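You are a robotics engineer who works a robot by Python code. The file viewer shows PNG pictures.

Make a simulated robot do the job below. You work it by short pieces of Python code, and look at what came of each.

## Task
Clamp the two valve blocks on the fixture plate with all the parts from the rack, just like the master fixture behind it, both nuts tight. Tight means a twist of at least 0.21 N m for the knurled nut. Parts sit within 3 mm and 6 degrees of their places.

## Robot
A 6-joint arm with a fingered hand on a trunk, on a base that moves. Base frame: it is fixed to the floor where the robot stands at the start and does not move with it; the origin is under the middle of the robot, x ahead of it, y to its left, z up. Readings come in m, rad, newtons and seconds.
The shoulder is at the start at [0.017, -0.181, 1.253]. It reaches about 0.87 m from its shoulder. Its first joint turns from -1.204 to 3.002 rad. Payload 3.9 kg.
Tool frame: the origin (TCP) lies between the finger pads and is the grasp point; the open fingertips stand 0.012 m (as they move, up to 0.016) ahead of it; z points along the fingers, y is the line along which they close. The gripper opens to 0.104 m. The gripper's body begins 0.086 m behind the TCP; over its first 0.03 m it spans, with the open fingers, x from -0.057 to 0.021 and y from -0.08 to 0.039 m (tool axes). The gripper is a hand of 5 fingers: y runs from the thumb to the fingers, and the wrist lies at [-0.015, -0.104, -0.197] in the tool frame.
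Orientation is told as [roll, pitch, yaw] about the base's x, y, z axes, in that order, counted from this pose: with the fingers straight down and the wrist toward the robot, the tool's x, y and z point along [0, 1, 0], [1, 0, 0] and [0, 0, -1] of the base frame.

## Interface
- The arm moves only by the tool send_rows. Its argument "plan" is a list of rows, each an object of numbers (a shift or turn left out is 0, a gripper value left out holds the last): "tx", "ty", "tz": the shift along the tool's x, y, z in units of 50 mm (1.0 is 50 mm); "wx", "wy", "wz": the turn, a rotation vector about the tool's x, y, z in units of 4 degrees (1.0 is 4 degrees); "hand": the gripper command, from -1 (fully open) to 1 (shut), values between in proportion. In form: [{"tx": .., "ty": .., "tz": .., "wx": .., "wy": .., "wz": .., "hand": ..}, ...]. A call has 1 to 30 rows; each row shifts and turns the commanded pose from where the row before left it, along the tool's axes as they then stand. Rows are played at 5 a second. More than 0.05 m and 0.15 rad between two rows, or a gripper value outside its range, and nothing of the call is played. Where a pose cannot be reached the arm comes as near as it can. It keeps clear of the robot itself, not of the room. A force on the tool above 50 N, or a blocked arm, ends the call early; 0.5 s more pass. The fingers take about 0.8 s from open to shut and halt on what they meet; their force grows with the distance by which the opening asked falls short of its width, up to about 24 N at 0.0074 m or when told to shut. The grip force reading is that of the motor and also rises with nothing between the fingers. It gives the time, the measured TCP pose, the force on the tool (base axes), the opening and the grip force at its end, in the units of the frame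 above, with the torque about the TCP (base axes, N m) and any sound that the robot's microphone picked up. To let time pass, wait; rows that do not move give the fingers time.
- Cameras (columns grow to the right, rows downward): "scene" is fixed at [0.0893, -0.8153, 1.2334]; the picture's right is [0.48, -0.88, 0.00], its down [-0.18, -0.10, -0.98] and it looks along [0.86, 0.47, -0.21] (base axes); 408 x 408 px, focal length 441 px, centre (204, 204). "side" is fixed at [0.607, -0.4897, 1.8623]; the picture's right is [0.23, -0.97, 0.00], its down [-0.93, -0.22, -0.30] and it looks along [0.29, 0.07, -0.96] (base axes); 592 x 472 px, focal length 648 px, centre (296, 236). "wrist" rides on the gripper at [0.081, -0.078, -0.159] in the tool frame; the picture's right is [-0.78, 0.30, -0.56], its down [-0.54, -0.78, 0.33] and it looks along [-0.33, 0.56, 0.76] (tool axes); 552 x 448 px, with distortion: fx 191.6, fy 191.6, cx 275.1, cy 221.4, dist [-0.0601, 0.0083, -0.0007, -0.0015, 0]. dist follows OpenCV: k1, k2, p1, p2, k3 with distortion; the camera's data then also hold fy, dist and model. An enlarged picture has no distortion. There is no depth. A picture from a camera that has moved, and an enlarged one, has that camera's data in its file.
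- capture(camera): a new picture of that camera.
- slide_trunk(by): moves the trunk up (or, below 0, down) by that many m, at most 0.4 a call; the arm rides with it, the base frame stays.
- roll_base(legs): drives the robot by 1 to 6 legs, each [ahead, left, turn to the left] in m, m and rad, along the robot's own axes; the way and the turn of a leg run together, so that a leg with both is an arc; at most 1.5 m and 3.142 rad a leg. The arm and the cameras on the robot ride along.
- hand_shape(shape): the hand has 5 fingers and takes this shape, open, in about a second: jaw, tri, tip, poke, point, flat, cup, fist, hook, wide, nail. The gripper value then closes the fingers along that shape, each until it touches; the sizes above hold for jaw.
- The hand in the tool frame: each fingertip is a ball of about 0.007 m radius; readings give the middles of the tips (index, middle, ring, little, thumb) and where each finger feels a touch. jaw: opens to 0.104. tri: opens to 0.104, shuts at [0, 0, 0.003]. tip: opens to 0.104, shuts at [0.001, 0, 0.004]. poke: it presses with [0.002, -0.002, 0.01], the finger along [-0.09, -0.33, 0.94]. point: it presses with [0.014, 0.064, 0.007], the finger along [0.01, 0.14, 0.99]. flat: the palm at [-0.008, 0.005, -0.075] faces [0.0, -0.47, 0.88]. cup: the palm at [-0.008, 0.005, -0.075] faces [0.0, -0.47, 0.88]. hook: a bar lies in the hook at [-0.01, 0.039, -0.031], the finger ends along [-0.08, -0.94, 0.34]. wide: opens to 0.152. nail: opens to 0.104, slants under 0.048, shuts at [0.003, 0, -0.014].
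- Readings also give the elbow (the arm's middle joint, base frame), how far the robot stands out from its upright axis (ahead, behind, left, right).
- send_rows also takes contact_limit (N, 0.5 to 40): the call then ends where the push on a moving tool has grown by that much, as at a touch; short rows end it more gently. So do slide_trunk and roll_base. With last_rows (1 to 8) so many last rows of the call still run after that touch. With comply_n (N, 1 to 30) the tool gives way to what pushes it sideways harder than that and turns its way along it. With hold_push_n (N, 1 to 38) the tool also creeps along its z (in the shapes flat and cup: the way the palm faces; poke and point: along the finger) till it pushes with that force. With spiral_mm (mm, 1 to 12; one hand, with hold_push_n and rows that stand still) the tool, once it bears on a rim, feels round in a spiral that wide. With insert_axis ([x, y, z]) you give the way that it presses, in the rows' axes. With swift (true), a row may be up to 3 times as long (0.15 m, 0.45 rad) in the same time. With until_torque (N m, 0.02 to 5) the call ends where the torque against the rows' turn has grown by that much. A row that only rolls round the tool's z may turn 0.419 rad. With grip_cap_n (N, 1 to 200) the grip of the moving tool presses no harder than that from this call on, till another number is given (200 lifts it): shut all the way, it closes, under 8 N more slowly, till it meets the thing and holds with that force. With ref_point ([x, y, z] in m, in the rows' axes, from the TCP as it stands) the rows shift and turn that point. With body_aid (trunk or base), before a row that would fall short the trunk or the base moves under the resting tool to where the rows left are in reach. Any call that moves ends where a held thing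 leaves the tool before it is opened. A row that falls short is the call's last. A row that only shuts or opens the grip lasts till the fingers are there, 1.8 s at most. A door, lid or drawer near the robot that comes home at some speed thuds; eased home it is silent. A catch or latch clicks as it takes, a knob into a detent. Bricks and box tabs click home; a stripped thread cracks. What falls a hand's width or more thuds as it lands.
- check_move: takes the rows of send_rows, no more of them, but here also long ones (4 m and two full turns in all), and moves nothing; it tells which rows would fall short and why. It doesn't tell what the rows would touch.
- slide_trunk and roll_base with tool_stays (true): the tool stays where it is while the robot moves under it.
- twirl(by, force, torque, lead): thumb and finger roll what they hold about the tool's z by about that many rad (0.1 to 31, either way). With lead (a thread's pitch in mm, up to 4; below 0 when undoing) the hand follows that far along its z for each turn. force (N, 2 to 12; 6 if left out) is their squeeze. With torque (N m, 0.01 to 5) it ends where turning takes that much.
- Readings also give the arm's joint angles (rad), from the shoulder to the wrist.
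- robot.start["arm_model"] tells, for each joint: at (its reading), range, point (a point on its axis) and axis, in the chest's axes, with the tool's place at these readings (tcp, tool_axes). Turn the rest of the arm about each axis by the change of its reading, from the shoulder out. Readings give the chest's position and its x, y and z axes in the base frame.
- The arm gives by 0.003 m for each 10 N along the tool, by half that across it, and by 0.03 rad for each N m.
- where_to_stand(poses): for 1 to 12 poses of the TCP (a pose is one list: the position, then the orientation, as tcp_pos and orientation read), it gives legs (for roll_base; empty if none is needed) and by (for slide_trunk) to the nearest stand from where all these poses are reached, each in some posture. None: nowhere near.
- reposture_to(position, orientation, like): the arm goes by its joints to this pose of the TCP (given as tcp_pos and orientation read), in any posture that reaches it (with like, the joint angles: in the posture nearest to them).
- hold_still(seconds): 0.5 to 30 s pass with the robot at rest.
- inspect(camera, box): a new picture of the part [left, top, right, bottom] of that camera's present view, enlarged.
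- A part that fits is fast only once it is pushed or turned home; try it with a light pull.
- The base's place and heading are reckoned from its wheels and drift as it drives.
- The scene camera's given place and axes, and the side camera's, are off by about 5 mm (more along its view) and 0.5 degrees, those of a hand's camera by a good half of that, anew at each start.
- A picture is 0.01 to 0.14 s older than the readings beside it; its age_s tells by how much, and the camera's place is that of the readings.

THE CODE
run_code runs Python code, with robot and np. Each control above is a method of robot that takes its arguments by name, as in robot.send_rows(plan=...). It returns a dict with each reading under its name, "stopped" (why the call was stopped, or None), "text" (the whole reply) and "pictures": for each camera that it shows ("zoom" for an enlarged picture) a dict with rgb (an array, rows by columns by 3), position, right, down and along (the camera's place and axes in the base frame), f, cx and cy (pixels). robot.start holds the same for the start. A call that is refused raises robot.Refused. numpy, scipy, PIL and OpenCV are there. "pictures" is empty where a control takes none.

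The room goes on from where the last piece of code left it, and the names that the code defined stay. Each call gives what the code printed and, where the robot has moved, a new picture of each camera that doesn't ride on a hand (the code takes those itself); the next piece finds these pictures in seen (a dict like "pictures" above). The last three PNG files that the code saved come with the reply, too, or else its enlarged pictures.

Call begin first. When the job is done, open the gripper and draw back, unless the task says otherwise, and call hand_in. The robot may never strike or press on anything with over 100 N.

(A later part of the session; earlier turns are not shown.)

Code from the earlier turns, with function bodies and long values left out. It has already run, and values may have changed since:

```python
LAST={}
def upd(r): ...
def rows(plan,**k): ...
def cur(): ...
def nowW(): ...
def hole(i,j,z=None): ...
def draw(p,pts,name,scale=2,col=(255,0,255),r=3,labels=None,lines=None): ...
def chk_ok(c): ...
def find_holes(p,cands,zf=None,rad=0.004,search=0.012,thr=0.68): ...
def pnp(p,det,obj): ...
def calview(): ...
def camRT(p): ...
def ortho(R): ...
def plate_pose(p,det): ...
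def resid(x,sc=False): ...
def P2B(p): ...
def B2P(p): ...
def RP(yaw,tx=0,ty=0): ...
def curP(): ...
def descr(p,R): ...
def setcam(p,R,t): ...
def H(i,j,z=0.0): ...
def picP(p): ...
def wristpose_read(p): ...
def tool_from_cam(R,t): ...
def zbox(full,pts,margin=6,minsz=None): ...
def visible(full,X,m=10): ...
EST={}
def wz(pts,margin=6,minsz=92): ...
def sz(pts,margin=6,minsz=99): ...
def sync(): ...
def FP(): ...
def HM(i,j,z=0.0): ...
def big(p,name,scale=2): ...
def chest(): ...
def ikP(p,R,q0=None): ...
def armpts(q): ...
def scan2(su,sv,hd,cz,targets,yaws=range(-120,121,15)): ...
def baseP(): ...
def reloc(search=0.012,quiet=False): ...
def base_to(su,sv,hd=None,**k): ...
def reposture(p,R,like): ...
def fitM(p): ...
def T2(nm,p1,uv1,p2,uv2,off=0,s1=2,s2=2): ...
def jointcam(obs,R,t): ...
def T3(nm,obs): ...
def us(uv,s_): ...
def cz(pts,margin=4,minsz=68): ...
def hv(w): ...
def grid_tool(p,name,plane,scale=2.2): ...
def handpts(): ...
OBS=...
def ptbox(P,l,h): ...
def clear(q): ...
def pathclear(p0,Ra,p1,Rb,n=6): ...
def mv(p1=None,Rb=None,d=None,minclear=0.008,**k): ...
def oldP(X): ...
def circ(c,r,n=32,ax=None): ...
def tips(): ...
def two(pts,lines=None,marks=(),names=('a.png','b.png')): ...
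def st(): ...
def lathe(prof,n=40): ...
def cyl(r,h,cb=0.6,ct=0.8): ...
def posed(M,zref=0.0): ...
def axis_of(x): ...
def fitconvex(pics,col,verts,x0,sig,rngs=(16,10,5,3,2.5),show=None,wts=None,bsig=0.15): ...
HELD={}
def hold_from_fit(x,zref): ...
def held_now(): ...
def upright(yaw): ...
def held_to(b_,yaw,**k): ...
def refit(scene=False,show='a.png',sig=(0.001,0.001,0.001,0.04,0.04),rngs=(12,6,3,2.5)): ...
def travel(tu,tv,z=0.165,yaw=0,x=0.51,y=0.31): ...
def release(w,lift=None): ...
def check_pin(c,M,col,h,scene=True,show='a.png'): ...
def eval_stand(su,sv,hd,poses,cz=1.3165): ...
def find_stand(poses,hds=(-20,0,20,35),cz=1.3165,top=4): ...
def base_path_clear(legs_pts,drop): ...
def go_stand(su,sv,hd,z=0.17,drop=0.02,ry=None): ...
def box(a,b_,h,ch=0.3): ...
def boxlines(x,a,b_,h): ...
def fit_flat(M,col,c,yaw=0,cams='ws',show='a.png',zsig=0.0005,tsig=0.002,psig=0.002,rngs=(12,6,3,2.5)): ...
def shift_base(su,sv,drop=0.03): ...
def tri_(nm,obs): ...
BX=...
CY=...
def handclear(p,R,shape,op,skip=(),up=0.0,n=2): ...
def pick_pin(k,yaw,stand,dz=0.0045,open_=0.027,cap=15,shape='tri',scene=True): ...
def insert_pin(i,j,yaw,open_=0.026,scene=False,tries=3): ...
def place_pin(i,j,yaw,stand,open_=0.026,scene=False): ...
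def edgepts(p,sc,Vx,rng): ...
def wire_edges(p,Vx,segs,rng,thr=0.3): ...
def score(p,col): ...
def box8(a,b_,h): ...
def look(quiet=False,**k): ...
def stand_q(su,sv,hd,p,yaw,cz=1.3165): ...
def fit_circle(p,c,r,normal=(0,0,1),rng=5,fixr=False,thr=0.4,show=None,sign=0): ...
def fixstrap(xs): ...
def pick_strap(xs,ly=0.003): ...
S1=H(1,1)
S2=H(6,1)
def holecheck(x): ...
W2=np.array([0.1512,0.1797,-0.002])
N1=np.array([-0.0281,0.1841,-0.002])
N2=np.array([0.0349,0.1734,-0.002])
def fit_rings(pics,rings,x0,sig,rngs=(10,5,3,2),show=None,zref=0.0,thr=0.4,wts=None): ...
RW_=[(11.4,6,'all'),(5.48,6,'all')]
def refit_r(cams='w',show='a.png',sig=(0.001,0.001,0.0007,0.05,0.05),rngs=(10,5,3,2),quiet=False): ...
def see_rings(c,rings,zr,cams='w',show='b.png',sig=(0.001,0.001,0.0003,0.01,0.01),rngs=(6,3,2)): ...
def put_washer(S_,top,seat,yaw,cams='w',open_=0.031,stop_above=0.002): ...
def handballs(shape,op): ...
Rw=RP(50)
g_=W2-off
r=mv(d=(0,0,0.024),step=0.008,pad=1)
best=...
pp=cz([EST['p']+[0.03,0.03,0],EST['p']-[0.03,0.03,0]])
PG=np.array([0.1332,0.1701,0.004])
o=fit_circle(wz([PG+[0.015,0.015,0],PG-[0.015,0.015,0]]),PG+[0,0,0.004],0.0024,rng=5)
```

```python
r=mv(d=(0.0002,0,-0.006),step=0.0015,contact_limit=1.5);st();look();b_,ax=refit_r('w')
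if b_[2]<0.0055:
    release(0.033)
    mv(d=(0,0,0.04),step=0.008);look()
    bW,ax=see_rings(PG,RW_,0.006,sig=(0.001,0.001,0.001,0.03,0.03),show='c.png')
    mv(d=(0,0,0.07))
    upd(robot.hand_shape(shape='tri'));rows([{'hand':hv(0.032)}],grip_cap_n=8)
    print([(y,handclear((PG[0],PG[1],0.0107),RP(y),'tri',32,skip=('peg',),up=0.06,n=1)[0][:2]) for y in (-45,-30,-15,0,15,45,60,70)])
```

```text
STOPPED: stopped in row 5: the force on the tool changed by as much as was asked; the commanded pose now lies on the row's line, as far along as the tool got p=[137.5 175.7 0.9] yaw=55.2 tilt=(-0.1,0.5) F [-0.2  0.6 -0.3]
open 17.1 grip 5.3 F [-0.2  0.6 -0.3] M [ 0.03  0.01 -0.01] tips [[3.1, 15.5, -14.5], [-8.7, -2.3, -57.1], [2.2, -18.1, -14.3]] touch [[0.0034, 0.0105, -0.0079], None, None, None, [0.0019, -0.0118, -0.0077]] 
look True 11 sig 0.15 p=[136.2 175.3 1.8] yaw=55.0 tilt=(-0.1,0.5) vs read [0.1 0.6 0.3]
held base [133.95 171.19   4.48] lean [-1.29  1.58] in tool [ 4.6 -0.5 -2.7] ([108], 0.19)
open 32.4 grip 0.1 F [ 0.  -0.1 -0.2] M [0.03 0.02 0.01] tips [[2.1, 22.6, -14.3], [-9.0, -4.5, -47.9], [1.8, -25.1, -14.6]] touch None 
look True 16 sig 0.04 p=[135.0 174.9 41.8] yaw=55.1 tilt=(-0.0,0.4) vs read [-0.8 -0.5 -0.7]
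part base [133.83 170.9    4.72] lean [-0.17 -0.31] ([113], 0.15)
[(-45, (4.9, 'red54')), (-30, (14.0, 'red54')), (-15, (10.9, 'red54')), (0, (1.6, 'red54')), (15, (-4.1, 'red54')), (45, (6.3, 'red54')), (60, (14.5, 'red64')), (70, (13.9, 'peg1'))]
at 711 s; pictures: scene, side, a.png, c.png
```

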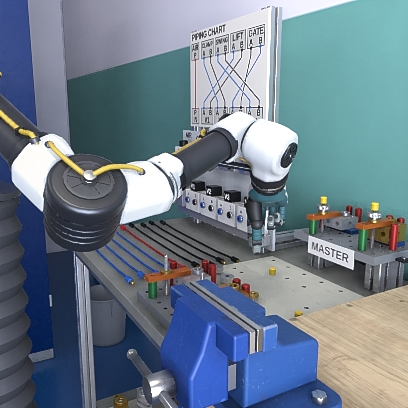

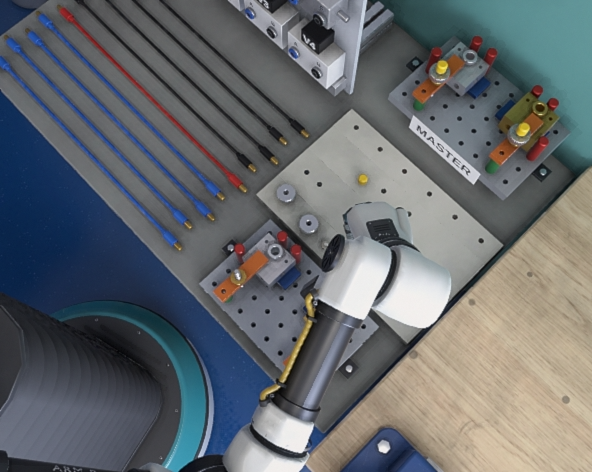

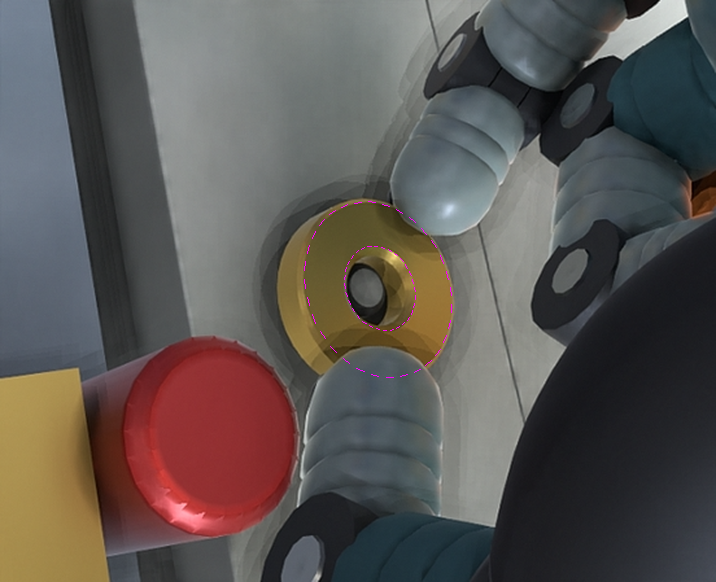

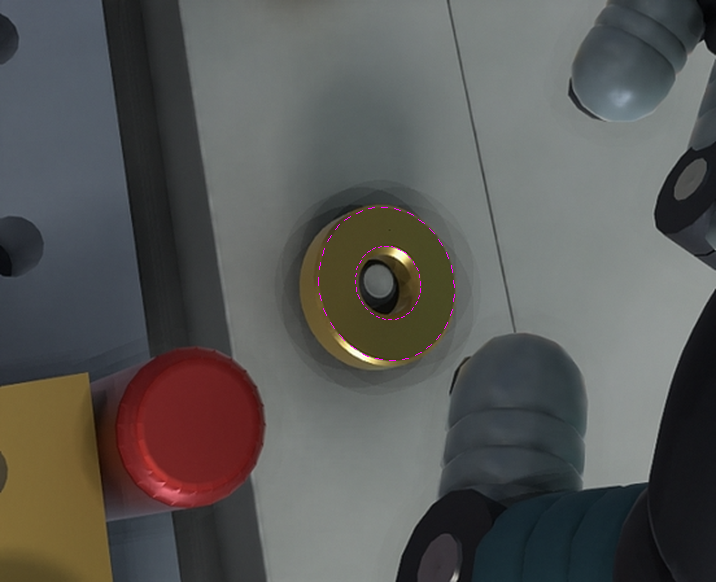

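```python
Wp=np.array([0.1337,0.1708,0.004])
mv((Wp[0],Wp[1],0.11),RP(-25));look()
mv((Wp[0],Wp[1],0.035),RP(-25),step=0.012,contact_limit=3);look()
r=mv((Wp[0],Wp[1],0.016),RP(-25),step=0.005,contact_limit=3);look()
r=mv((Wp[0],Wp[1],0.0108),RP(-25),step=0.0015,contact_limit=2);look();st()
HELD.clear();HELD.update(rings=RW_,zref=0.006,b=EST['R'].T@(Wp-EST['p']),ax=EST['R'].T@np.array([0,0,1.]))
rows([{'hand':1.0}],grip_cap_n=8);st()
r=mv(d=(0,0,0.012),step=0.003,pad=2);st();look();b_,ax=refit_r('w',rngs=(14,8,4,2),show='b.png')
if LAST['opening']>0.011 and b_[2]>0.012:
    mv(d=(0,0,0.06),step=0.012)
    go_stand(-0.16,-0.47,0,drop=0.015,ry=-40)
    put_washer(S2,0.095,0.058,-85,stop_above=0.003)
```

```text
look True 25 sig 0.04 p=[133.9 170.9 110.4] yaw=-25.3 tilt=(-0.2,-0.2) vs read [-1.7  1.4  0.4]
look True 12 sig 0.03 p=[134.1 169.9 34.9] yaw=-24.6 tilt=(-0.1,-0.3) vs read [0.1 0.7 0.3]
look True 8 sig 0.03 p=[132.9 170.8 16.4] yaw=-25.1 tilt=(-0.1,0.2) vs read [-1.4  0.3  0.5]
look True 5 sig 0.19 p=[134.0 171.0 10.2] yaw=-25.1 tilt=(0.0,0.4) vs read [-0.9  0.8 -0.3]
open 31.2 grip 0.1 F [ 0.4 -0.7  0. ] M [ 0.   -0.04  0.02] tips [[9.2, 23.2, 3.8], [-9.0, 22.7, 3.6], [-0.1, -22.8, 3.3]] touch [[0.0102, 0.0243, 0.0119], None, None, None, None] 
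open 16.0 grip 8.5 F [-0.2  0.2  1.8] M [ 0.01 -0.01  0.01] tips [[8.9, 14.9, 4.3], [-8.1, 13.8, 4.3], [0.3, -16.9, 2.9]] touch [[0.0055, 0.0103, 0.006], [-0.0056, 0.0099, 0.0042], None, None, [-0.0008, -0.0116, 0.0027]] 
open 16.0 grip 7.6 F [ 0.2 -0.1  0.1] M [ 0.   -0.02 -0.06] tips [[8.9, 14.9, 4.3], [-9.8, 14.8, 3.0], [0.3, -16.9, 2.9]] touch [[0.0067, 0.0103, 0.004], [-0.0062, 0.0106, 0.0039], None, None, [-0.0003, -0.0109, 0.0034]] 
look True 9 sig 0.03 p=[133.9 170.2 22.3] yaw=-25.1 tilt=(0.4,-0.1) vs read [ 0.1  0.7 -0.2]
held base [134.85 170.26  16.53] lean [0.84 0.2 ] in tool [-0.8  0.4  5.8] ([123], 0.12)
base [-0.155 -0.466  0.033] p=[121.8 41.4 170.0] yaw=-40.1 tilt=(0.0,0.1)
look True 14 sig 0.26 p=[179.3 30.6 135.8] yaw=-85.1 tilt=(-0.4,-1.1) vs read [-0.3  0.4  1. ]
held base [179.81  29.65 129.93] lean [0.38 2.08] in tool [-0.9  0.4  5.9] ([123], 0.22)
held base [179.53  30.01 102.4 ] lean [ 0.22 -1.66] in tool [-0.7  0.2  5.6] ([117], 0.19)
held base [180.13  29.81  98.01] lean [-0.34  0.3 ] in tool [-0.9  0.4  5.9] ([124], 0.2)
open 15.4 grip 7.8 F [-0.1  0.2 -0.1] M [ 0.    0.05 -0.02] tips [[8.2, 13.7, 4.3], [-9.1, 14.7, 3.3], [1.5, -16.3, 3.4]] touch [[0.0055, 0.009, 0.004], [-0.0059, 0.0101, 0.0036], None, None, [0.0012, -0.0108, 0.0036]] 
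look True 12 sig 0.21 p=[179.4 30.7 91.0] yaw=-84.9 tilt=(-1.1,-0.4) vs read [-1.2  0.4  1.2]
held base [179.9   29.72  84.93] lean [-0.56  4.69] in tool [-1.   0.3  6.1] ([117], 0.16)
open 15.9 grip 8.6 F [-0.2  0.9  1.6] M [ 0.02 -0.03 -0.03] tips [[8.2, 13.7, 4.3], [-9.1, 14.7, 3.3], [-0.1, -16.8, 3.3]] touch [[0.0061, 0.0103, 0.0047], [-0.0061, 0.0101, 0.0031], None, None, [0.0003, -0.0112, 0.0028]] 
look True 12 sig 0.15 p=[180.4 30.5 66.6] yaw=-84.9 tilt=(-1.1,-0.4) vs read [-0.4  1.5  0.3]
held base [180.79  29.48  60.94] lean [-1.14  3.97] in tool [-1.   0.2  5.7] ([113], 0.19)
at 739 s; pictures: scene, side, b.png, a.png
```

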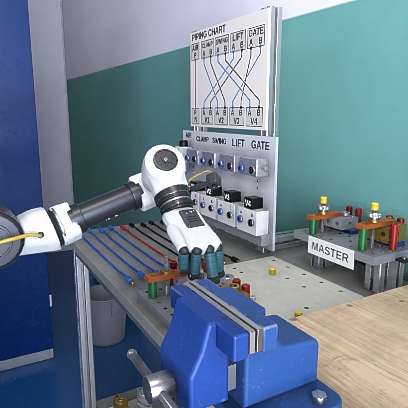

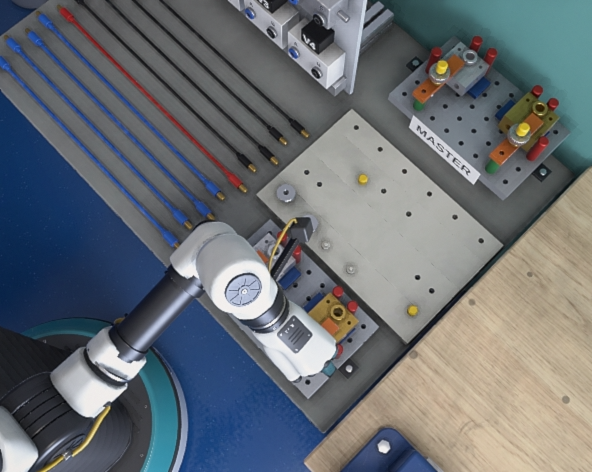

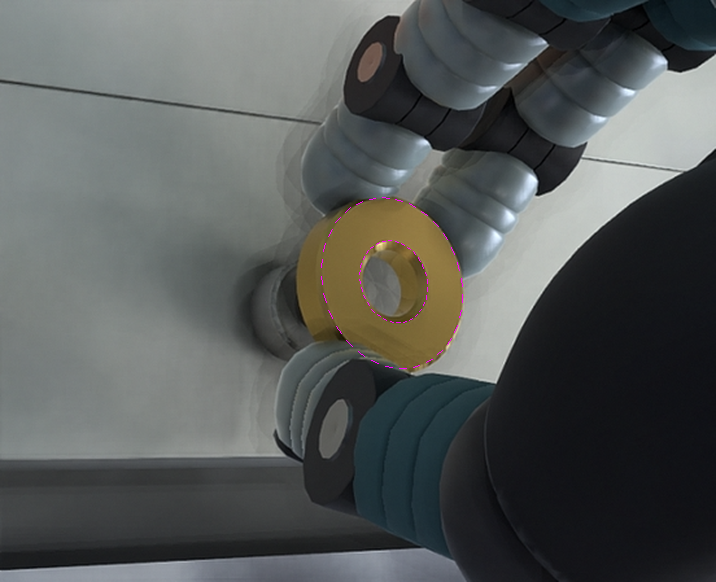

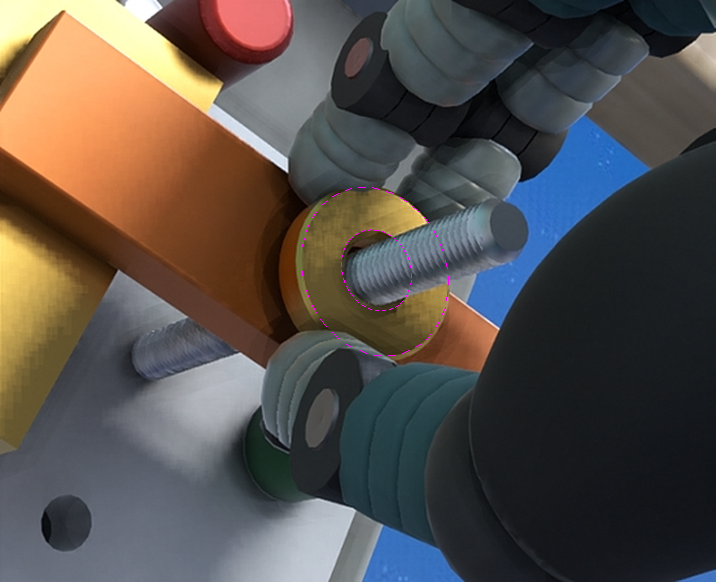

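```python
release(0.031)
mv(d=(0,0,0.055),step=0.01,contact_limit=4);st();look()
see_rings(S2+[0,0,0.058],RW_,0.006,sig=(0.001,0.001,0.001,0.03,0.03))
print(EST['p'])
```

```text
open 30.0 grip 0.1 F [-0.2  0.3  0.3] M [-0.01  0.   -0.05] tips [[8.5, 23.1, 5.0], [-8.7, 22.5, 4.4], [0.6, -24.5, 3.6]] touch None 
open 29.9 grip 0.0 F [ 0.1 -0.7  0.1] M [-0.    0.02  0.04] tips [[8.5, 23.1, 5.0], [-8.7, 22.5, 4.4], [0.6, -24.5, 3.6]] touch None 
look True 14 sig 0.23 p=[180.3 30.1 122.0] yaw=-84.9 tilt=(-1.1,-0.4) vs read [-0.3 -0.1 -0.1]
part base [179.05  29.56  60.15] lean [-0.42  4.49] ([98], 0.5)
[0.1803 0.0301 0.122 ]
at 743 s; pictures: scene, side, b.png
```

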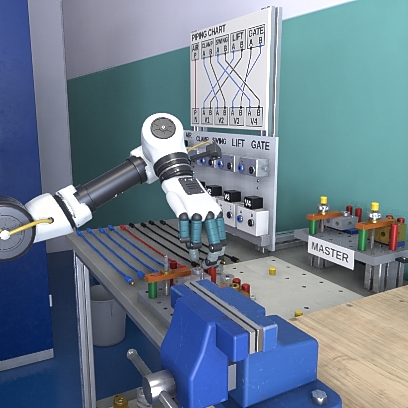

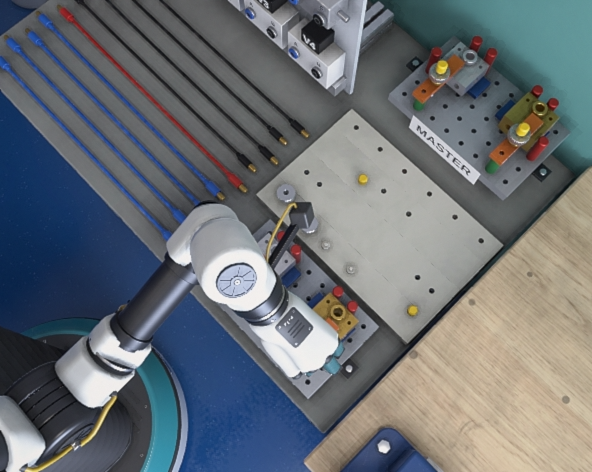

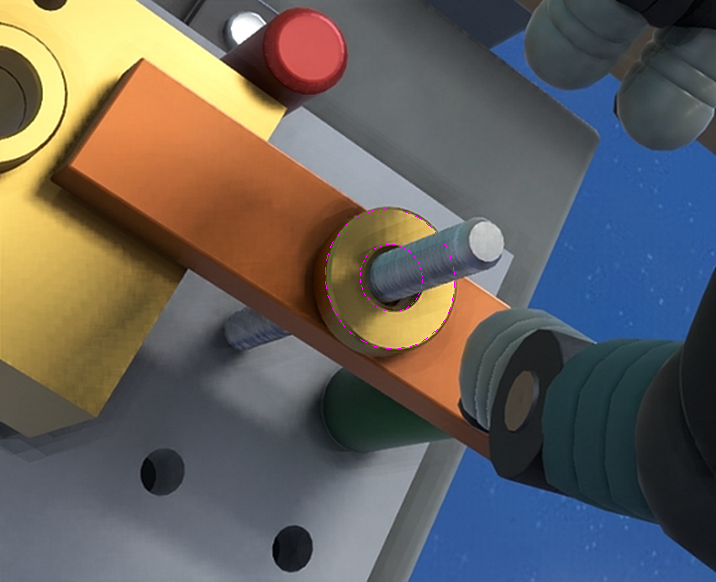

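```python
c=S2+[0,0,0.058];pts=[c+[0.02,0.02,-0.01],c+[-0.02,-0.02,0.025],c+[0.02,-0.02,0],c+[-0.02,0.02,0]]
pA=wz(pts,3)
mv((0.14,0.05,0.15),RP(-60));look()
pB=wz(pts,3);pC=sz(pts,3)
x,info=fit_rings([pA,pB],RW_,np.r_[c+[0,0,0.006],0,0],(0.002,0.002,0.003,0.1,0.1),rngs=(8,4,2),show='b.png',zref=0.006)
print(x*1000,np.degrees(axis_of(x)[:2]),info, RW_)
big(pB,'a.png',1)
```

```text
look True 17 sig 0.08 p=[139.5 50.0 150.0] yaw=-60.1 tilt=(0.1,0.0) vs read [-0.3 -0.2  0.3]
[179.8144  29.1298  64.6876   3.2793   6.8662] [ 0.3934 -0.1879] ([103, 104], 0.26) [(11.4, 6, 'all'), (5.48, 6, 'all')]
at 745 s; pictures: scene, side, b.png, a.png
```

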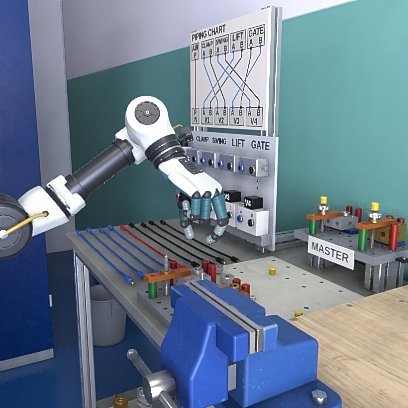

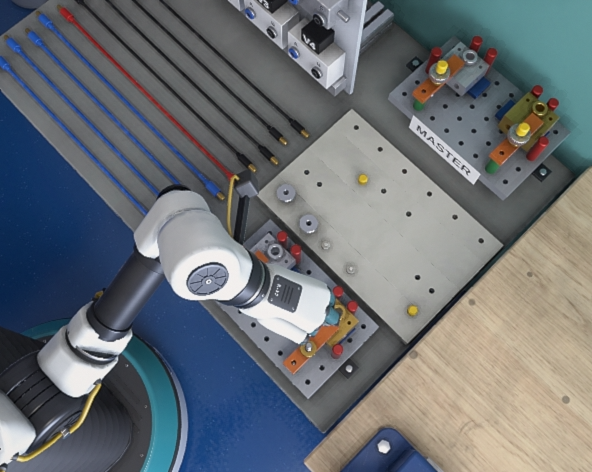

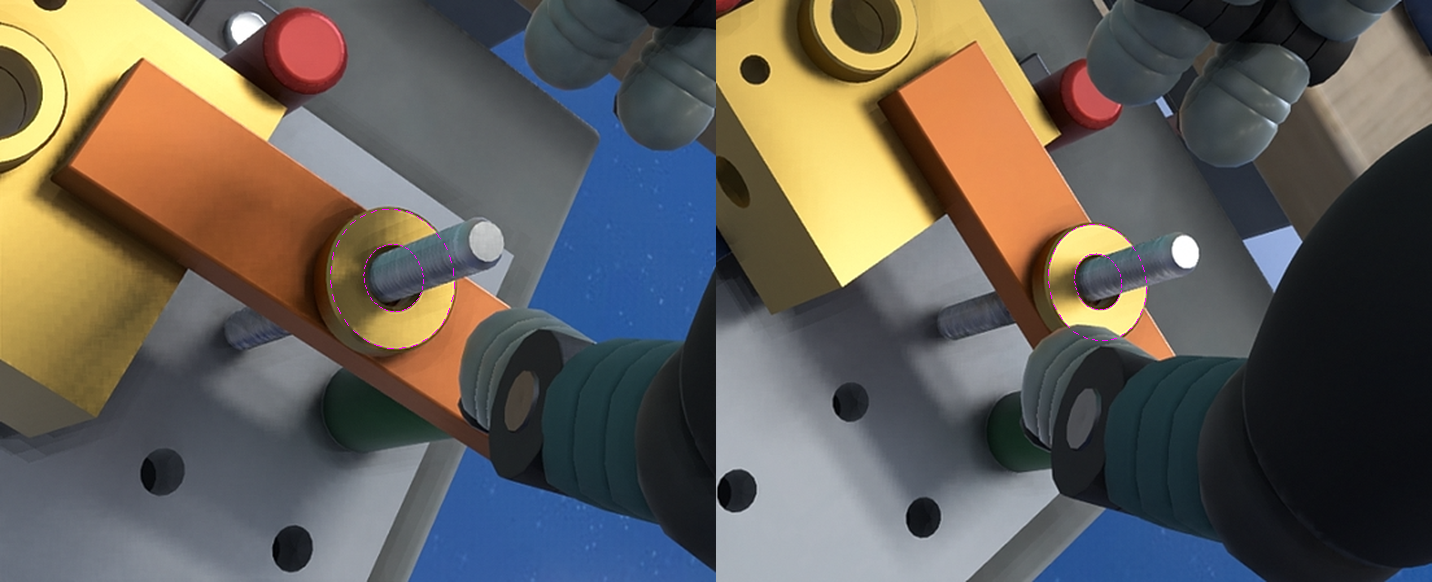

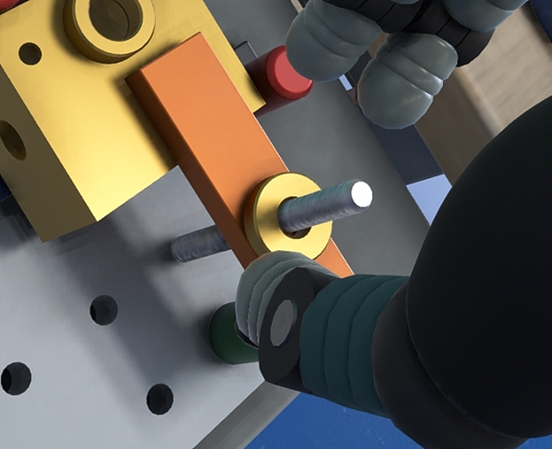

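```python
print(baseP());print(BX);print(CY)
for nm,N in (('nut1',N1),('nut2',N2)):
    for yaw in (-90,-60,-45,-30,0,30,45):
        print(nm,yaw,handclear(N+[0,0,0.0135],RP(yaw),'tip',42,skip=(nm,),up=0.05,n=3))
for S_,zt,nm in ((S1,0.068,'stud1'),(S2,0.080,'stud2')):
    for yaw in (-90,-45,0,45):
        print(nm,yaw,handclear(S_+[0,0,zt-0.0025],RP(yaw),'tip',34,n=3))
```

```text
(np.float64(-0.15562643331081905), np.float64(-0.4667277457517386), np.float64(0.08515073184888532))
{'mplate': ([-0.016, 0.402, 0.03], [0.226, 0.56, 0.075]), 'mstrapL': ([0.019, 0.408, 0.075], [0.041, 0.5, 0.121]), 'mstrapR': ([0.169, 0.408, 0.075], [0.191, 0.5, 0.133]), 'panel': ([-0.5, 0.385, 0], [-0.08, 0.5, 0.65]), 'valves': ([-0.5, 0.34, 0.0], [-0.093, 0.5, 0.3]), 'bench': ([0.289, -0.08, -0.1], [1, 0.6, 0.03]), 'parL': ([0.005, 0.0725, 0], [0.085, 0.1075, 0.01]), 'aluL': ([0.008, 0.055, 0], [0.069, 0.112, 0.036]), 'parR': ([0.125, 0.0725, 0], [0.205, 0.1075, 0.01]), 'brassR': ([0.141, 0.055, 0], [0.202, 0.112, 0.048]), 'strapL': ([0.019, -0.011, 0.036], [0.041, 0.082, 0.046]), 'strapR': ([0.169, -0.011, 0.048], [0.191, 0.082, 0.058])}
{'stud1': (0.03, 0.03, 0.004, 0.083), 'stud2': (0.18, 0.03, 0.004, 0.096), 'g1': (0.03, 0, 0.009, 0.042), 'g2': (0.18, 0, 0.009, 0.054), 'cap1': (0.041, 0.2917, 0.0075, 0.013), 'cap2': (0.2458, 0.1903, 0.0075, 0.013), 'nut1': (-0.028, 0.184, 0.015, 0.014), 'nut2': (0.0348, 0.1735, 0.015, 0.014), 'peg': (0.1332, 0.1701, 0.007, 0.008), 'red14': (np.float64(0.03), np.float64(0.12), 0.008, 0.0555), 'red24': (np.float64(0.06), np.float64(0.12), 0.008, 0.0555), 'red02': (np.float64(0.0), np.float64(0.06), 0.008, 0.0555), 'abossL': (0.038, 0.098, 0.0105, 0.044), 'red64': (np.float64(0.18), np.float64(0.12), 0.008, 0.0555), 'red54': (np.float64(0.15), np.float64(0.12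), 0.008, 0.0555), 'red72': (np.float64(0.21), np.float64(0.06), 0.008, 0.0555), 'bbossR': (0.172, 0.098, 0.0105, 0.056), 'peg1': (0.077, 0.17, 0.007, 0.008)}
nut1 -90 [(9.8, 'nut2', 8), (29.4, 'aluL', 25), (29.9, 'red14', 28)]
nut1 -60 [(21.4, 'nut2', 19), (22.9, 'red14', 25), (33.1, 'aluL', 25)]
nut1 -45 [(20.8, 'nut2', 19), (27.9, 'red14', 25), (39.2, 'aluL', 26)]
nut1 -30 [(22.9, 'nut2', 19), (33.9, 'red14', 26), (44.0, 'aluL', 26)]
nut1 0 [(30.2, 'nut2', 25), (41.1, 'aluL', 3), (43.5, 'red14', 4)]
nut1 30 [(27.1, 'nut2', 1), (28.0, 'red14', 4), (34.2, 'aluL', 3)]
nut1 45 [(19.3, 'nut2', 1), (26.3, 'red14', 4), (37.6, 'aluL', 3)]
nut2 -90 [(-1.8, 'red24', 25), (0.0, 'peg1', 7), (0.4, 'red14', 26)]
nut2 -60 [(5.8, 'red24', 26), (10.4, 'peg1', 7), (10.6, 'red14', 26)]
nut2 -45 [(7.4, 'red24', 26), (15.6, 'red14', 4), (17.7, 'peg1', 7)]
nut2 -30 [(5.1, 'red14', 4), (14.6, 'red24', 26), (20.3, 'aluL', 3)]
nut2 0 [(-4.7, 'red14', 4), (9.2, 'red24', 4), (15.4, 'aluL', 3)]
nut2 30 [(-0.2, 'red24', 4), (12.4, 'red14', 4), (20.3, 'aluL', 3)]
nut2 45 [(5.9, 'red24', 4), (13.2, 'peg1', 0), (18.3, 'nut1', 9)]
stud1 -90 [(3.5, 'stud1', 14), (12.7, 'strapL', 7), (16.2, 'red02', 0)]
stud1 -45 [(3.5, 'stud1', 14), (9.1, 'strapL', 7), (16.5, 'g1', 0)]
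stud1 0 [(3.5, 'stud1', 14), (8.0, 'strapL', 7), (13.0, 'g1', 0)]
stud1 45 [(3.5, 'stud1', 14), (4.5, 'red02', 7), (9.1, 'strapL', 7)]
stud2 -90 [(2.6, 'stud2', 14), (12.7, 'strapR', 7), (21.4, 'red72', 7)]
stud2 -45 [(2.6, 'stud2', 14), (9.1, 'strapR', 7), (13.3, 'red72', 7)]
stud2 0 [(2.6, 'stud2', 14), (8.0, 'strapR', 7), (13.0, 'g2', 0)]
stud2 45 [(2.6, 'stud2', 14), (9.1, 'strapR', 7), (16.5, 'g2', 0)]
at 745 s; pictures: none, as the robot has not moved
```

```python
print('N1',find_stand([(N1+[0,0,0.0135],-45),(N1+[0,0,0.1],-45)],hds=(-10,0,15)))
print('N2',find_stand([(N2+[0,0,0.0135],-45),(N2+[0,0,0.1],-45)],hds=(-10,0,15)))
for S_,zt in ((S1,0.066),(S2,0.078)):
    for ys in ((-100,-70,-40),(-75,-45,-15)):
        print(S_,ys,find_stand([(S_+[0,0,zt],y) for y in ys]+[(S_+[0,0,zt+0.06],ys[1])],hds=(-10,0,15)))
print('both',find_stand([(N1+[0,0,0.0135],-45)]+[(S1+[0,0,0.066],y) for y in (-90,-60,-30)],hds=(-10,0,15)))
print('both2',find_stand([(N2+[0,0,0.0135],-45)]+[(S2+[0,0,0.078],y) for y in (-90,-60,-30)],hds=(-10,0,15)))
```

```text
N1 [(0.45, -0.388, -0.357, 0.0, 0.48, 0.088), (0.45, -0.468, -0.357, 0.0, 0.52, 0.097), (0.435, -0.313, -0.451, 15.0, 0.46, 0.099), (0.395, -0.236, -0.431, 15.0, 0.41, 0.093)]
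N2 [(0.45, -0.325, -0.357, 0.0, 0.46, 0.083), (0.45, -0.325, -0.367, 0.0, 0.48, 0.084), (0.45, -0.405, -0.357, 0.0, 0.54, 0.088), (0.45, -0.405, -0.367, 0.0, 0.52, 0.089)]
[0.03 0.03 0.  ] (-100, -70, -40) [(0.344, -0.497, -0.425, -10.0, 0.35, 0.152), (0.289, -0.418, -0.439, -10.0, 0.3, 0.148), (0.267, -0.41, -0.51, 0.0, 0.27, 0.155), (0.247, -0.34, -0.453, -10.0, 0.26, 0.148)]
[0.03 0.03 0.  ] (-75, -45, -15) [(0.45, -0.41, -0.51, 0.0, 0.46, 0.155), (0.44, -0.497, -0.425, -10.0, 0.52, 0.155), (0.43, -0.418, -0.439, -10.0, 0.44, 0.152), (0.413, -0.487, -0.366, -10.0, 0.42, 0.148)]
[0.18 0.03 0.  ] (-100, -70, -40) [(0.343, -0.347, -0.425, -10.0, 0.35, 0.138), (0.287, -0.26, -0.51, 0.0, 0.29, 0.143), (0.262, -0.268, -0.439, -10.0, 0.27, 0.136), (0.222, -0.19, -0.453, -10.0, 0.23, 0.137)]
[0.18 0.03 0.  ] (-75, -45, -15) [(0.44, -0.26, -0.51, 0.0, 0.44, 0.148), (0.44, -0.347, -0.425, -10.0, 0.5, 0.148), (0.398, -0.268, -0.439, -10.0, 0.41, 0.147), (0.381, -0.337, -0.366, -10.0, 0.39, 0.145)]
both [(0.315, -0.501, -0.357, -10.0, 0.32, 0.109), (0.302, -0.491, -0.357, -10.0, 0.31, 0.107), (0.237, -0.422, -0.357, -10.0, 0.25, 0.1), (0.232, -0.412, -0.357, -10.0, 0.24, 0.099)]
both2 [(0.318, -0.373, -0.357, -10.0, 0.33, 0.09), (0.302, -0.363, -0.357, -10.0, 0.31, 0.09), (0.3, -0.383, -0.39, -10.0, 0.31, 0.093), (0.293, -0.305, -0.403, -10.0, 0.3, 0.091)]
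at 745 s; pictures: none, as the robot has not moved
```

```python
for su in (-0.26,-0.30,-0.34,-0.38):
    for sv in (-0.38,-0.42,-0.46):
        print(su,sv,np.round(eval_stand(su,sv,0,[(N1+[0,0,0.0135],-35),(N1+[0,0,0.12],-35)]),2),np.round(eval_stand(su,sv,0,[(S1+[0,0,0.066],y) for y in (-70,-40,-10)]+[(S1+[0,0,0.13],-40)]),2),
          np.round(eval_stand(su,sv,0,[(N2+[0,0,0.0135],-45),(N2+[0,0,0.12],-45)]),2),np.round(eval_stand(su,sv,0,[(S2+[0,0,0.078],y) for y in (-75,-45,-15)]+[(S2+[0,0,0.14],-45)]),2))
print(OBS)
```

```text
-0.26 -0.38 [0.25 0.09] [0.24 0.14] [0.39 0.08] [0.23 0.14]
-0.26 -0.42 [0.27 0.1 ] [0.28 0.14] [0.39 0.09] [0.28 0.14]
-0.26 -0.46 [0.23 0.11] [0.31 0.15] [0.23 0.09] [0.34 0.15]
-0.3 -0.38 [0.36 0.09] [0.22 0.14] [0.44 0.08] [-1  0]
-0.3 -0.42 [0.37 0.1 ] [0.27 0.14] [0.4  0.09] [0.32 0.15]
-0.3 -0.46 [0.24 0.11] [0.32 0.15] [0.21 0.09] [0.39 0.15]
-0.34 -0.38 [0.46 0.09] [0.26 0.14] [0.46 0.09] [-1  0]
-0.34 -0.42 [0.41 0.1 ] [0.29 0.15] [0.38 0.09] [0.39 0.15]
-0.34 -0.46 [0.22 0.11] [0.34 0.15] [0.17 0.09] [0.45 0.15]
-0.38 -0.38 [0.5  0.09] [0.27 0.15] [0.5  0.09] [-1  0]
-0.38 -0.42 [0.39 0.1 ] [0.32 0.15] [0.34 0.09] [0.46 0.15]
-0.38 -0.46 [0.19 0.11] [0.38 0.15] [0.11 0.1 ] [0.5  0.15]
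{'vise': ([0.32, -0.2, -0.1], [0.55, 0.05, 0.165]), 'bench': ([0.29, -0.08, -0.1], [1.0, 0.6, 0.03]), 'stud1': ([0.015, 0.015, -0.1], [0.045, 0.045, 0.088]), 'stud2': ([0.165, 0.015, -0.1], [0.195, 0.045, 0.1]), 'table': ([-0.55, -0.03, -0.1], [0.29, 0.6, 0.056]), 'master': ([-0.015, 0.402, 0], [0.225, 0.56, 0.135]), 'mcaps': ([0.015, 0.435, 0], [0.195, 0.465, 0.176]), 'panel': ([-0.5, 0.385, 0], [-0.08, 0.5, 0.65]), 'valves': ([-0.5, 0.34, 0.0], [-0.093, 0.5, 0.3])}
at 745 s; pictures: none, as the robot has not moved
```

```python
go_stand(-0.35,-0.425,0)
print(baseP(),EST['p'])
upd(robot.hand_shape(shape='tip'));sync()
rows([{'hand':hv(0.044)}]*2);st()
mv(N1+[0,0,0.11],RP(-35));look()
RN=[(14.4,16,'all'),(4.23,16,'all')]
b_,ax=see_rings(N1,RN,0.016,cams='w',sig=(0.002,0.002,0.0003,0.01,0.01))
```

```text
base [-0.349 -0.425 -0.144] p=[-65.5 86.7 168.8] yaw=-44.8 tilt=(0.1,0.2)
(np.float64(-0.35363771058920723), np.float64(-0.42584919504189084), np.float64(-0.10565914414146341)) [-0.0706  0.0865  0.1706]
open 44.8 grip 0.1 F [-0.2  0.1 -0.1] M [ 0.01  0.01 -0.03] tips [[-0.9, 29.3, 3.6], [-9.0, -4.0, -47.6], [0.2, -29.9, 3.8]] touch None 
look True 20 sig 0.05 p=[-27.5 185.1 108.3] yaw=-35.2 tilt=(-0.2,-0.2) vs read [1.6 0.2 0.6]
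part base [-28.07 183.77  -1.84] lean [-0.49  0.03] ([128], 0.62)
at 752 s; pictures: scene, side, b.png
```

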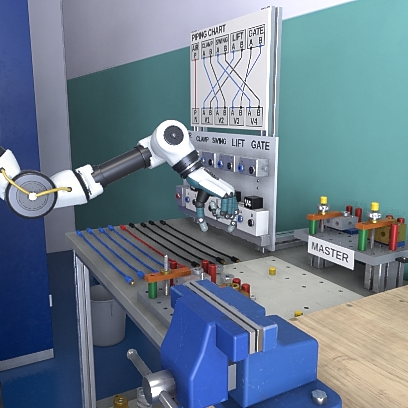

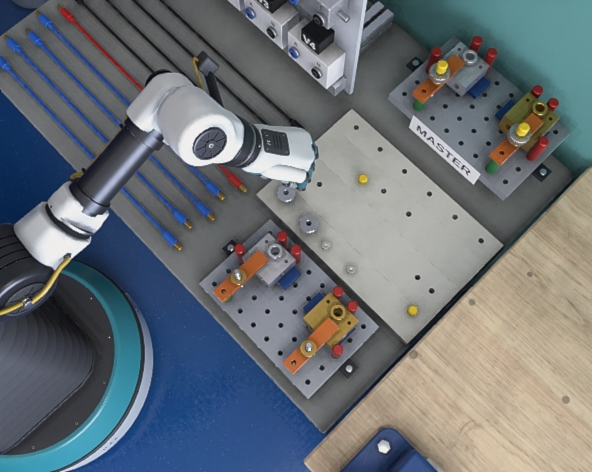

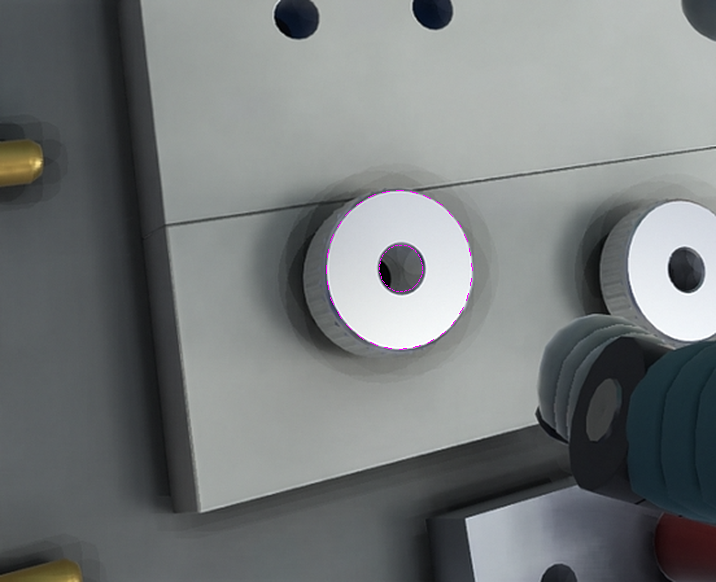

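```python
c=N1.copy();pts=[c+[0.02,0.02,-0.01],c+[-0.02,-0.02,0.025],c+[0.02,-0.02,0],c+[-0.02,0.02,0]]
pA=wz(pts,3)
mv(N1+[0,0,0.05],RP(-35));look()
pB=wz(pts,3)
for r1,r2 in ((14.4,4.23),(14.5,4.7),(14.8,4.7),(15,4.75),(14.2,4.6)):
    x,info=fit_rings([pA,pB],[(r1,16,'all'),(r2,16,'all')],np.r_[c+[0,0,0.016],0,0],(0.002,0.002,0.002,0.01,0.01),rngs=(8,4,2),show='b.png',zref=0.016)
    print(r1,r2,(x*1000).round(2),info)
big(pB,'a.png',2)
```

```text
look True 17 sig 0.04 p=[-27.8 182.4 48.7] yaw=-34.7 tilt=(-0.2,-0.1) vs read [ 0.5  0.1 -0.1]
14.4 4.23 [-28.21 183.78  14.18  -3.33  -6.29] ([128, 112], 0.39)
14.5 4.7 [-28.08 183.79  14.02  -1.37   8.35] ([128, 125], 0.18)
14.8 4.7 [-28.1  183.79  14.17   1.72  43.31] ([128, 126], 0.32)
15 4.75 [-27.93 183.82  13.84  -3.32  60.94] ([128, 127], 0.29)
14.2 4.6 [-28.54 183.64  14.89   7.92 -28.72] ([128, 123], 0.3)
at 754 s; pictures: scene, side, b.png, a.png
```

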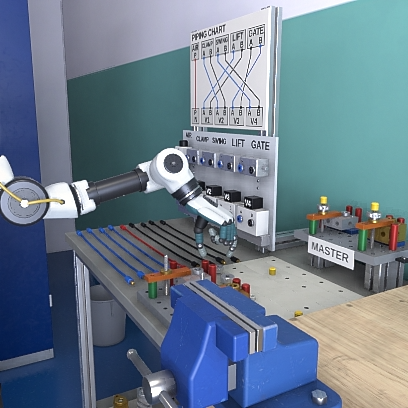

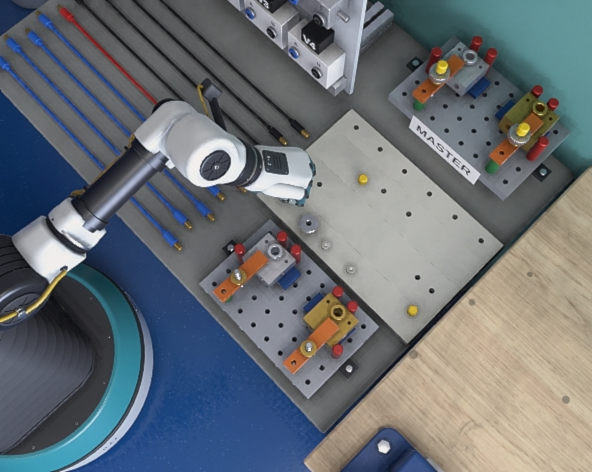

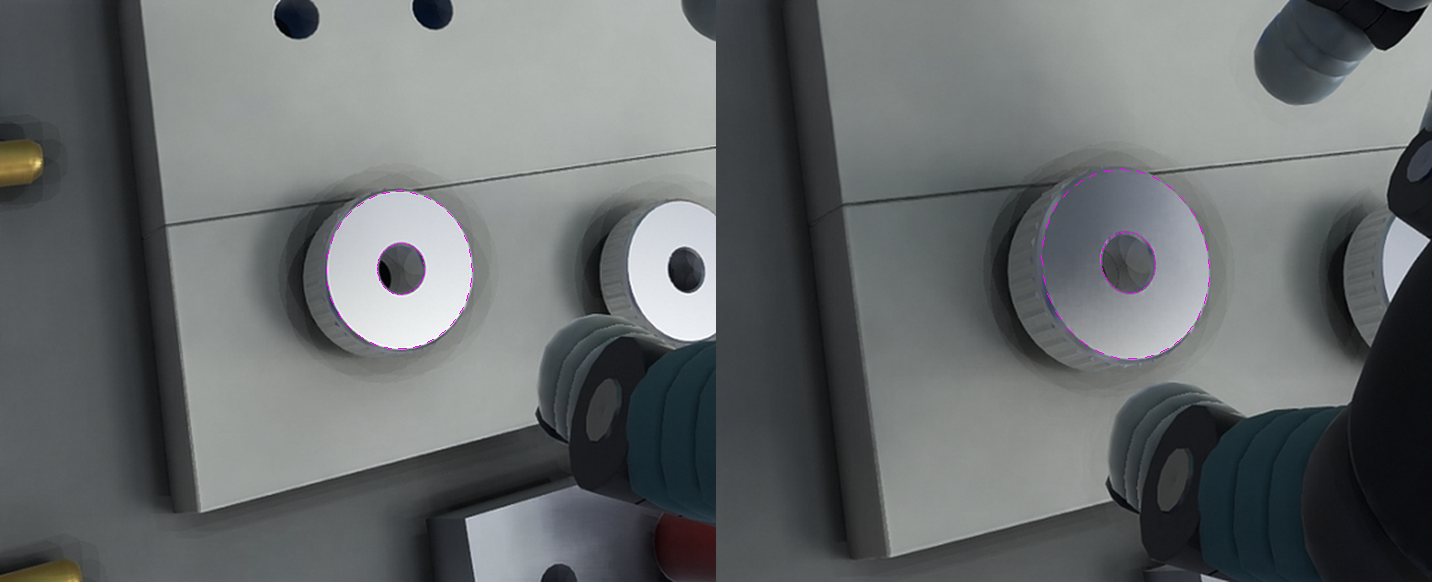

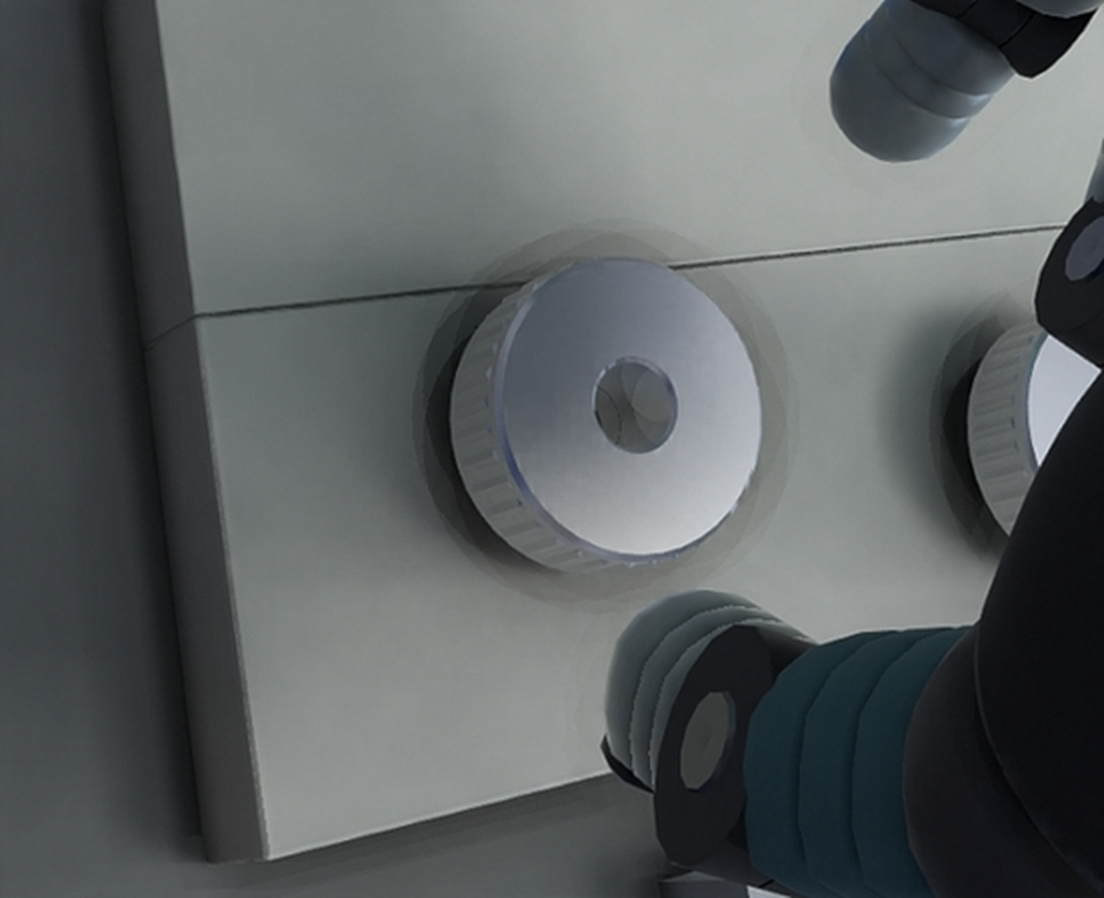

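```python
RN=[(14.5,16,'all'),(4.7,16,'all')]
N1=np.array([-0.0281,0.1838,-0.002])
rows([{'hand':hv(0.031)}]*2);st();T=np.array(tips());print(T)
rows([{'hand':hv(0.038)}]*2);st()
```

```text
open 31.9 grip 0.2 F [ 0.3 -0.2  0. ] M [ 0.02  0.   -0.02] tips [[1.4, 22.3, 3.6], [-9.0, -4.0, -47.6], [0.3, -22.7, 3.2]] touch None 
[[-0.0163  0.2015  0.0452]
 [-0.0229  0.1739  0.0963]
 [-0.0112  0.1615  0.1041]
 [-0.0032  0.1552  0.1109]
 [-0.041   0.1639  0.0454]]
open 38.1 grip 0.0 F [0.  0.4 0. ] M [-0.01 -0.03  0.03] tips [[0.0, 26.0, 3.7], [-9.0, -4.0, -47.6], [-0.4, -27.5, 2.6]] touch None 
at 756 s; pictures: scene, side
```

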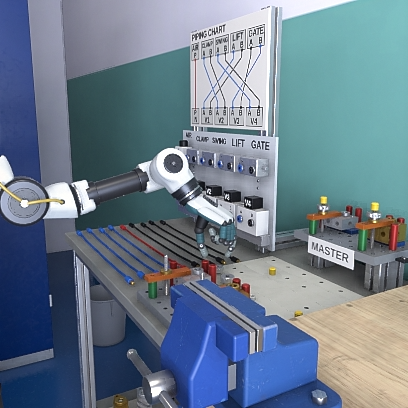

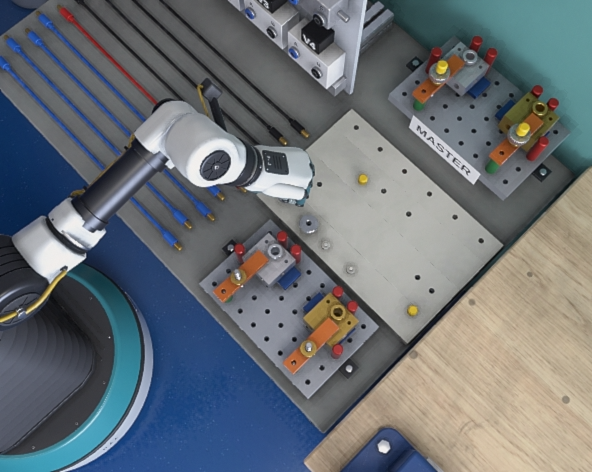

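```python
def grab_nut(N,yaw,z=0.0118):
    R=RP(yaw);p=np.r_[N[:2],0]-R@[0.0005,0,0]
    mv(p+[0,0,0.028],R,step=0.015);look(quiet=True)
    mv(p+[0,0,z+0.003],R,step=0.005,contact_limit=3);look()
    e=p+[0,0,z]-EST['p'];mv(d=e*[0.7,0.7,1],step=0.002,contact_limit=2.5);look();st()
grab_nut(N1,-35)
see_rings(N1,RN,0.016)
```

```text
look True 12 sig 0.05 p=[-28.3 183.1 15.3] yaw=-34.7 tilt=(-0.1,0.1) vs read [-0.1  0.3  0.6]
look True 13 sig 0.04 p=[-28.1 183.9 11.9] yaw=-34.7 tilt=(-0.1,0.1) vs read [0.6 0.4 1.2]
open 38.2 grip 0.1 F [-0.2 -0.   0.4] M [ 0.01 -0.02  0.  ] tips [[0.0, 26.0, 3.7], [-9.0, -4.0, -47.6], [-0.4, -27.5, 2.6]] touch None 
part base [-28.   183.85  -2.18] lean [-0.03  0.23] ([131], 0.19)
at 758 s; pictures: scene, side, b.png
```

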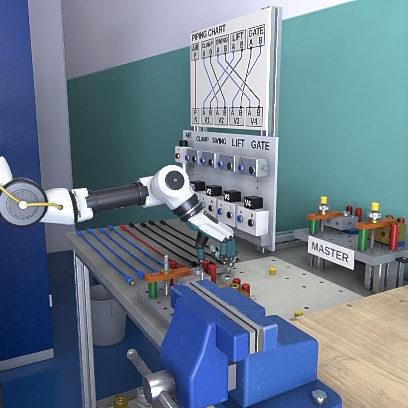

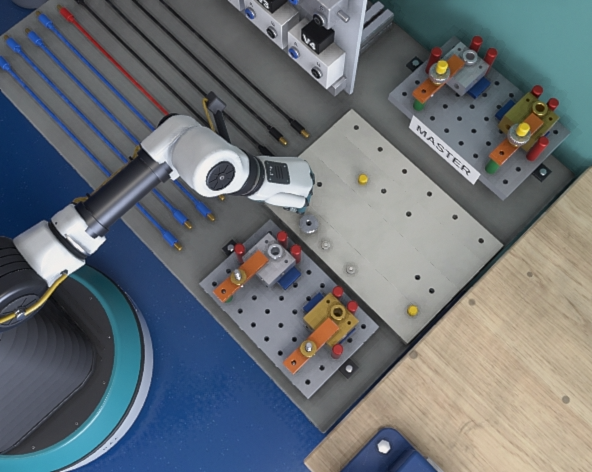

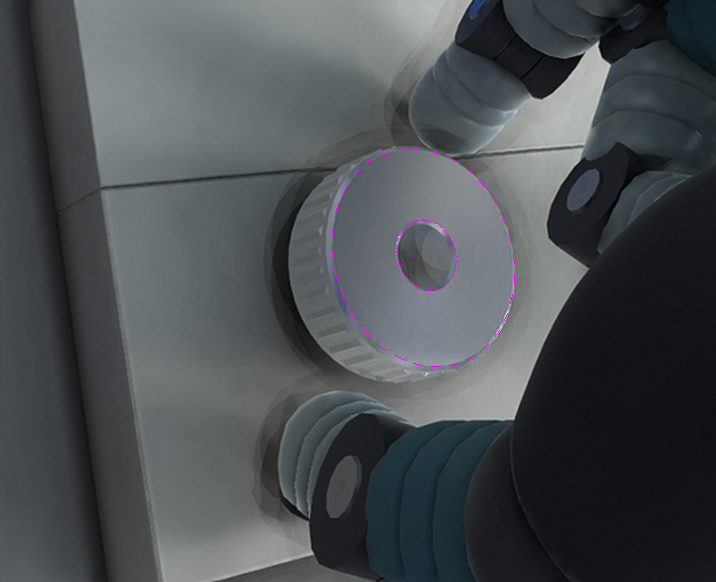

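```python
rows([{'hand':hv(0.031)},{'hand':hv(0.027)},{'hand':1},{'hand':1},{'hand':1}],grip_cap_n=10);st();look(quiet=True)
HELD.clear();HELD.update(rings=RN,zref=0.016,b=EST['R'].T@(N1-EST['p']),ax=EST['R'].T@np.array([0,0,1.]))
refit_r('w',show='b.png')
mv(d=(0,0,0.016),step=0.004,contact_limit=5);st();look();refit_r('w')
```

```text
open 29.0 grip 9.9 F [-0.1 -0.3  0. ] M [ 0.02  0.   -0.02] tips [[-0.4, 20.0, 2.8], [-8.3, -4.0, -56.2], [0.2, -18.4, 2.2]] touch [[0.0009, 0.0167, 0.0036], None, None, None, [-0.0006, -0.0142, 0.0019]] 
held base [-28.2  184.84  -1.31] lean [-0.55 -1.82] in tool [ 0.7  0.6 13.1] ([119], 0.63)
open 29.1 grip 10.5 F [-0.1  0.4 -0.5] M [-0.01  0.01 -0.02] tips [[-0.4, 20.0, 2.8], [-9.0, -3.1, -58.5], [0.2, -18.4, 2.2]] touch [[0.0011, 0.0153, 0.0027], None, None, None, [-0.001, -0.0143, 0.0014]] 
look True 15 sig 0.04 p=[-28.3 183.9 27.9] yaw=-34.7 tilt=(-0.1,0.1) vs read [ 0.4  0.6 -0.2]
held base [-28.68 184.84  14.52] lean [1.36 0.28] in tool [ 0.9  0.5 13.4] ([132], 0.41)
at 761 s; pictures: scene, side, b.png, a.png
```

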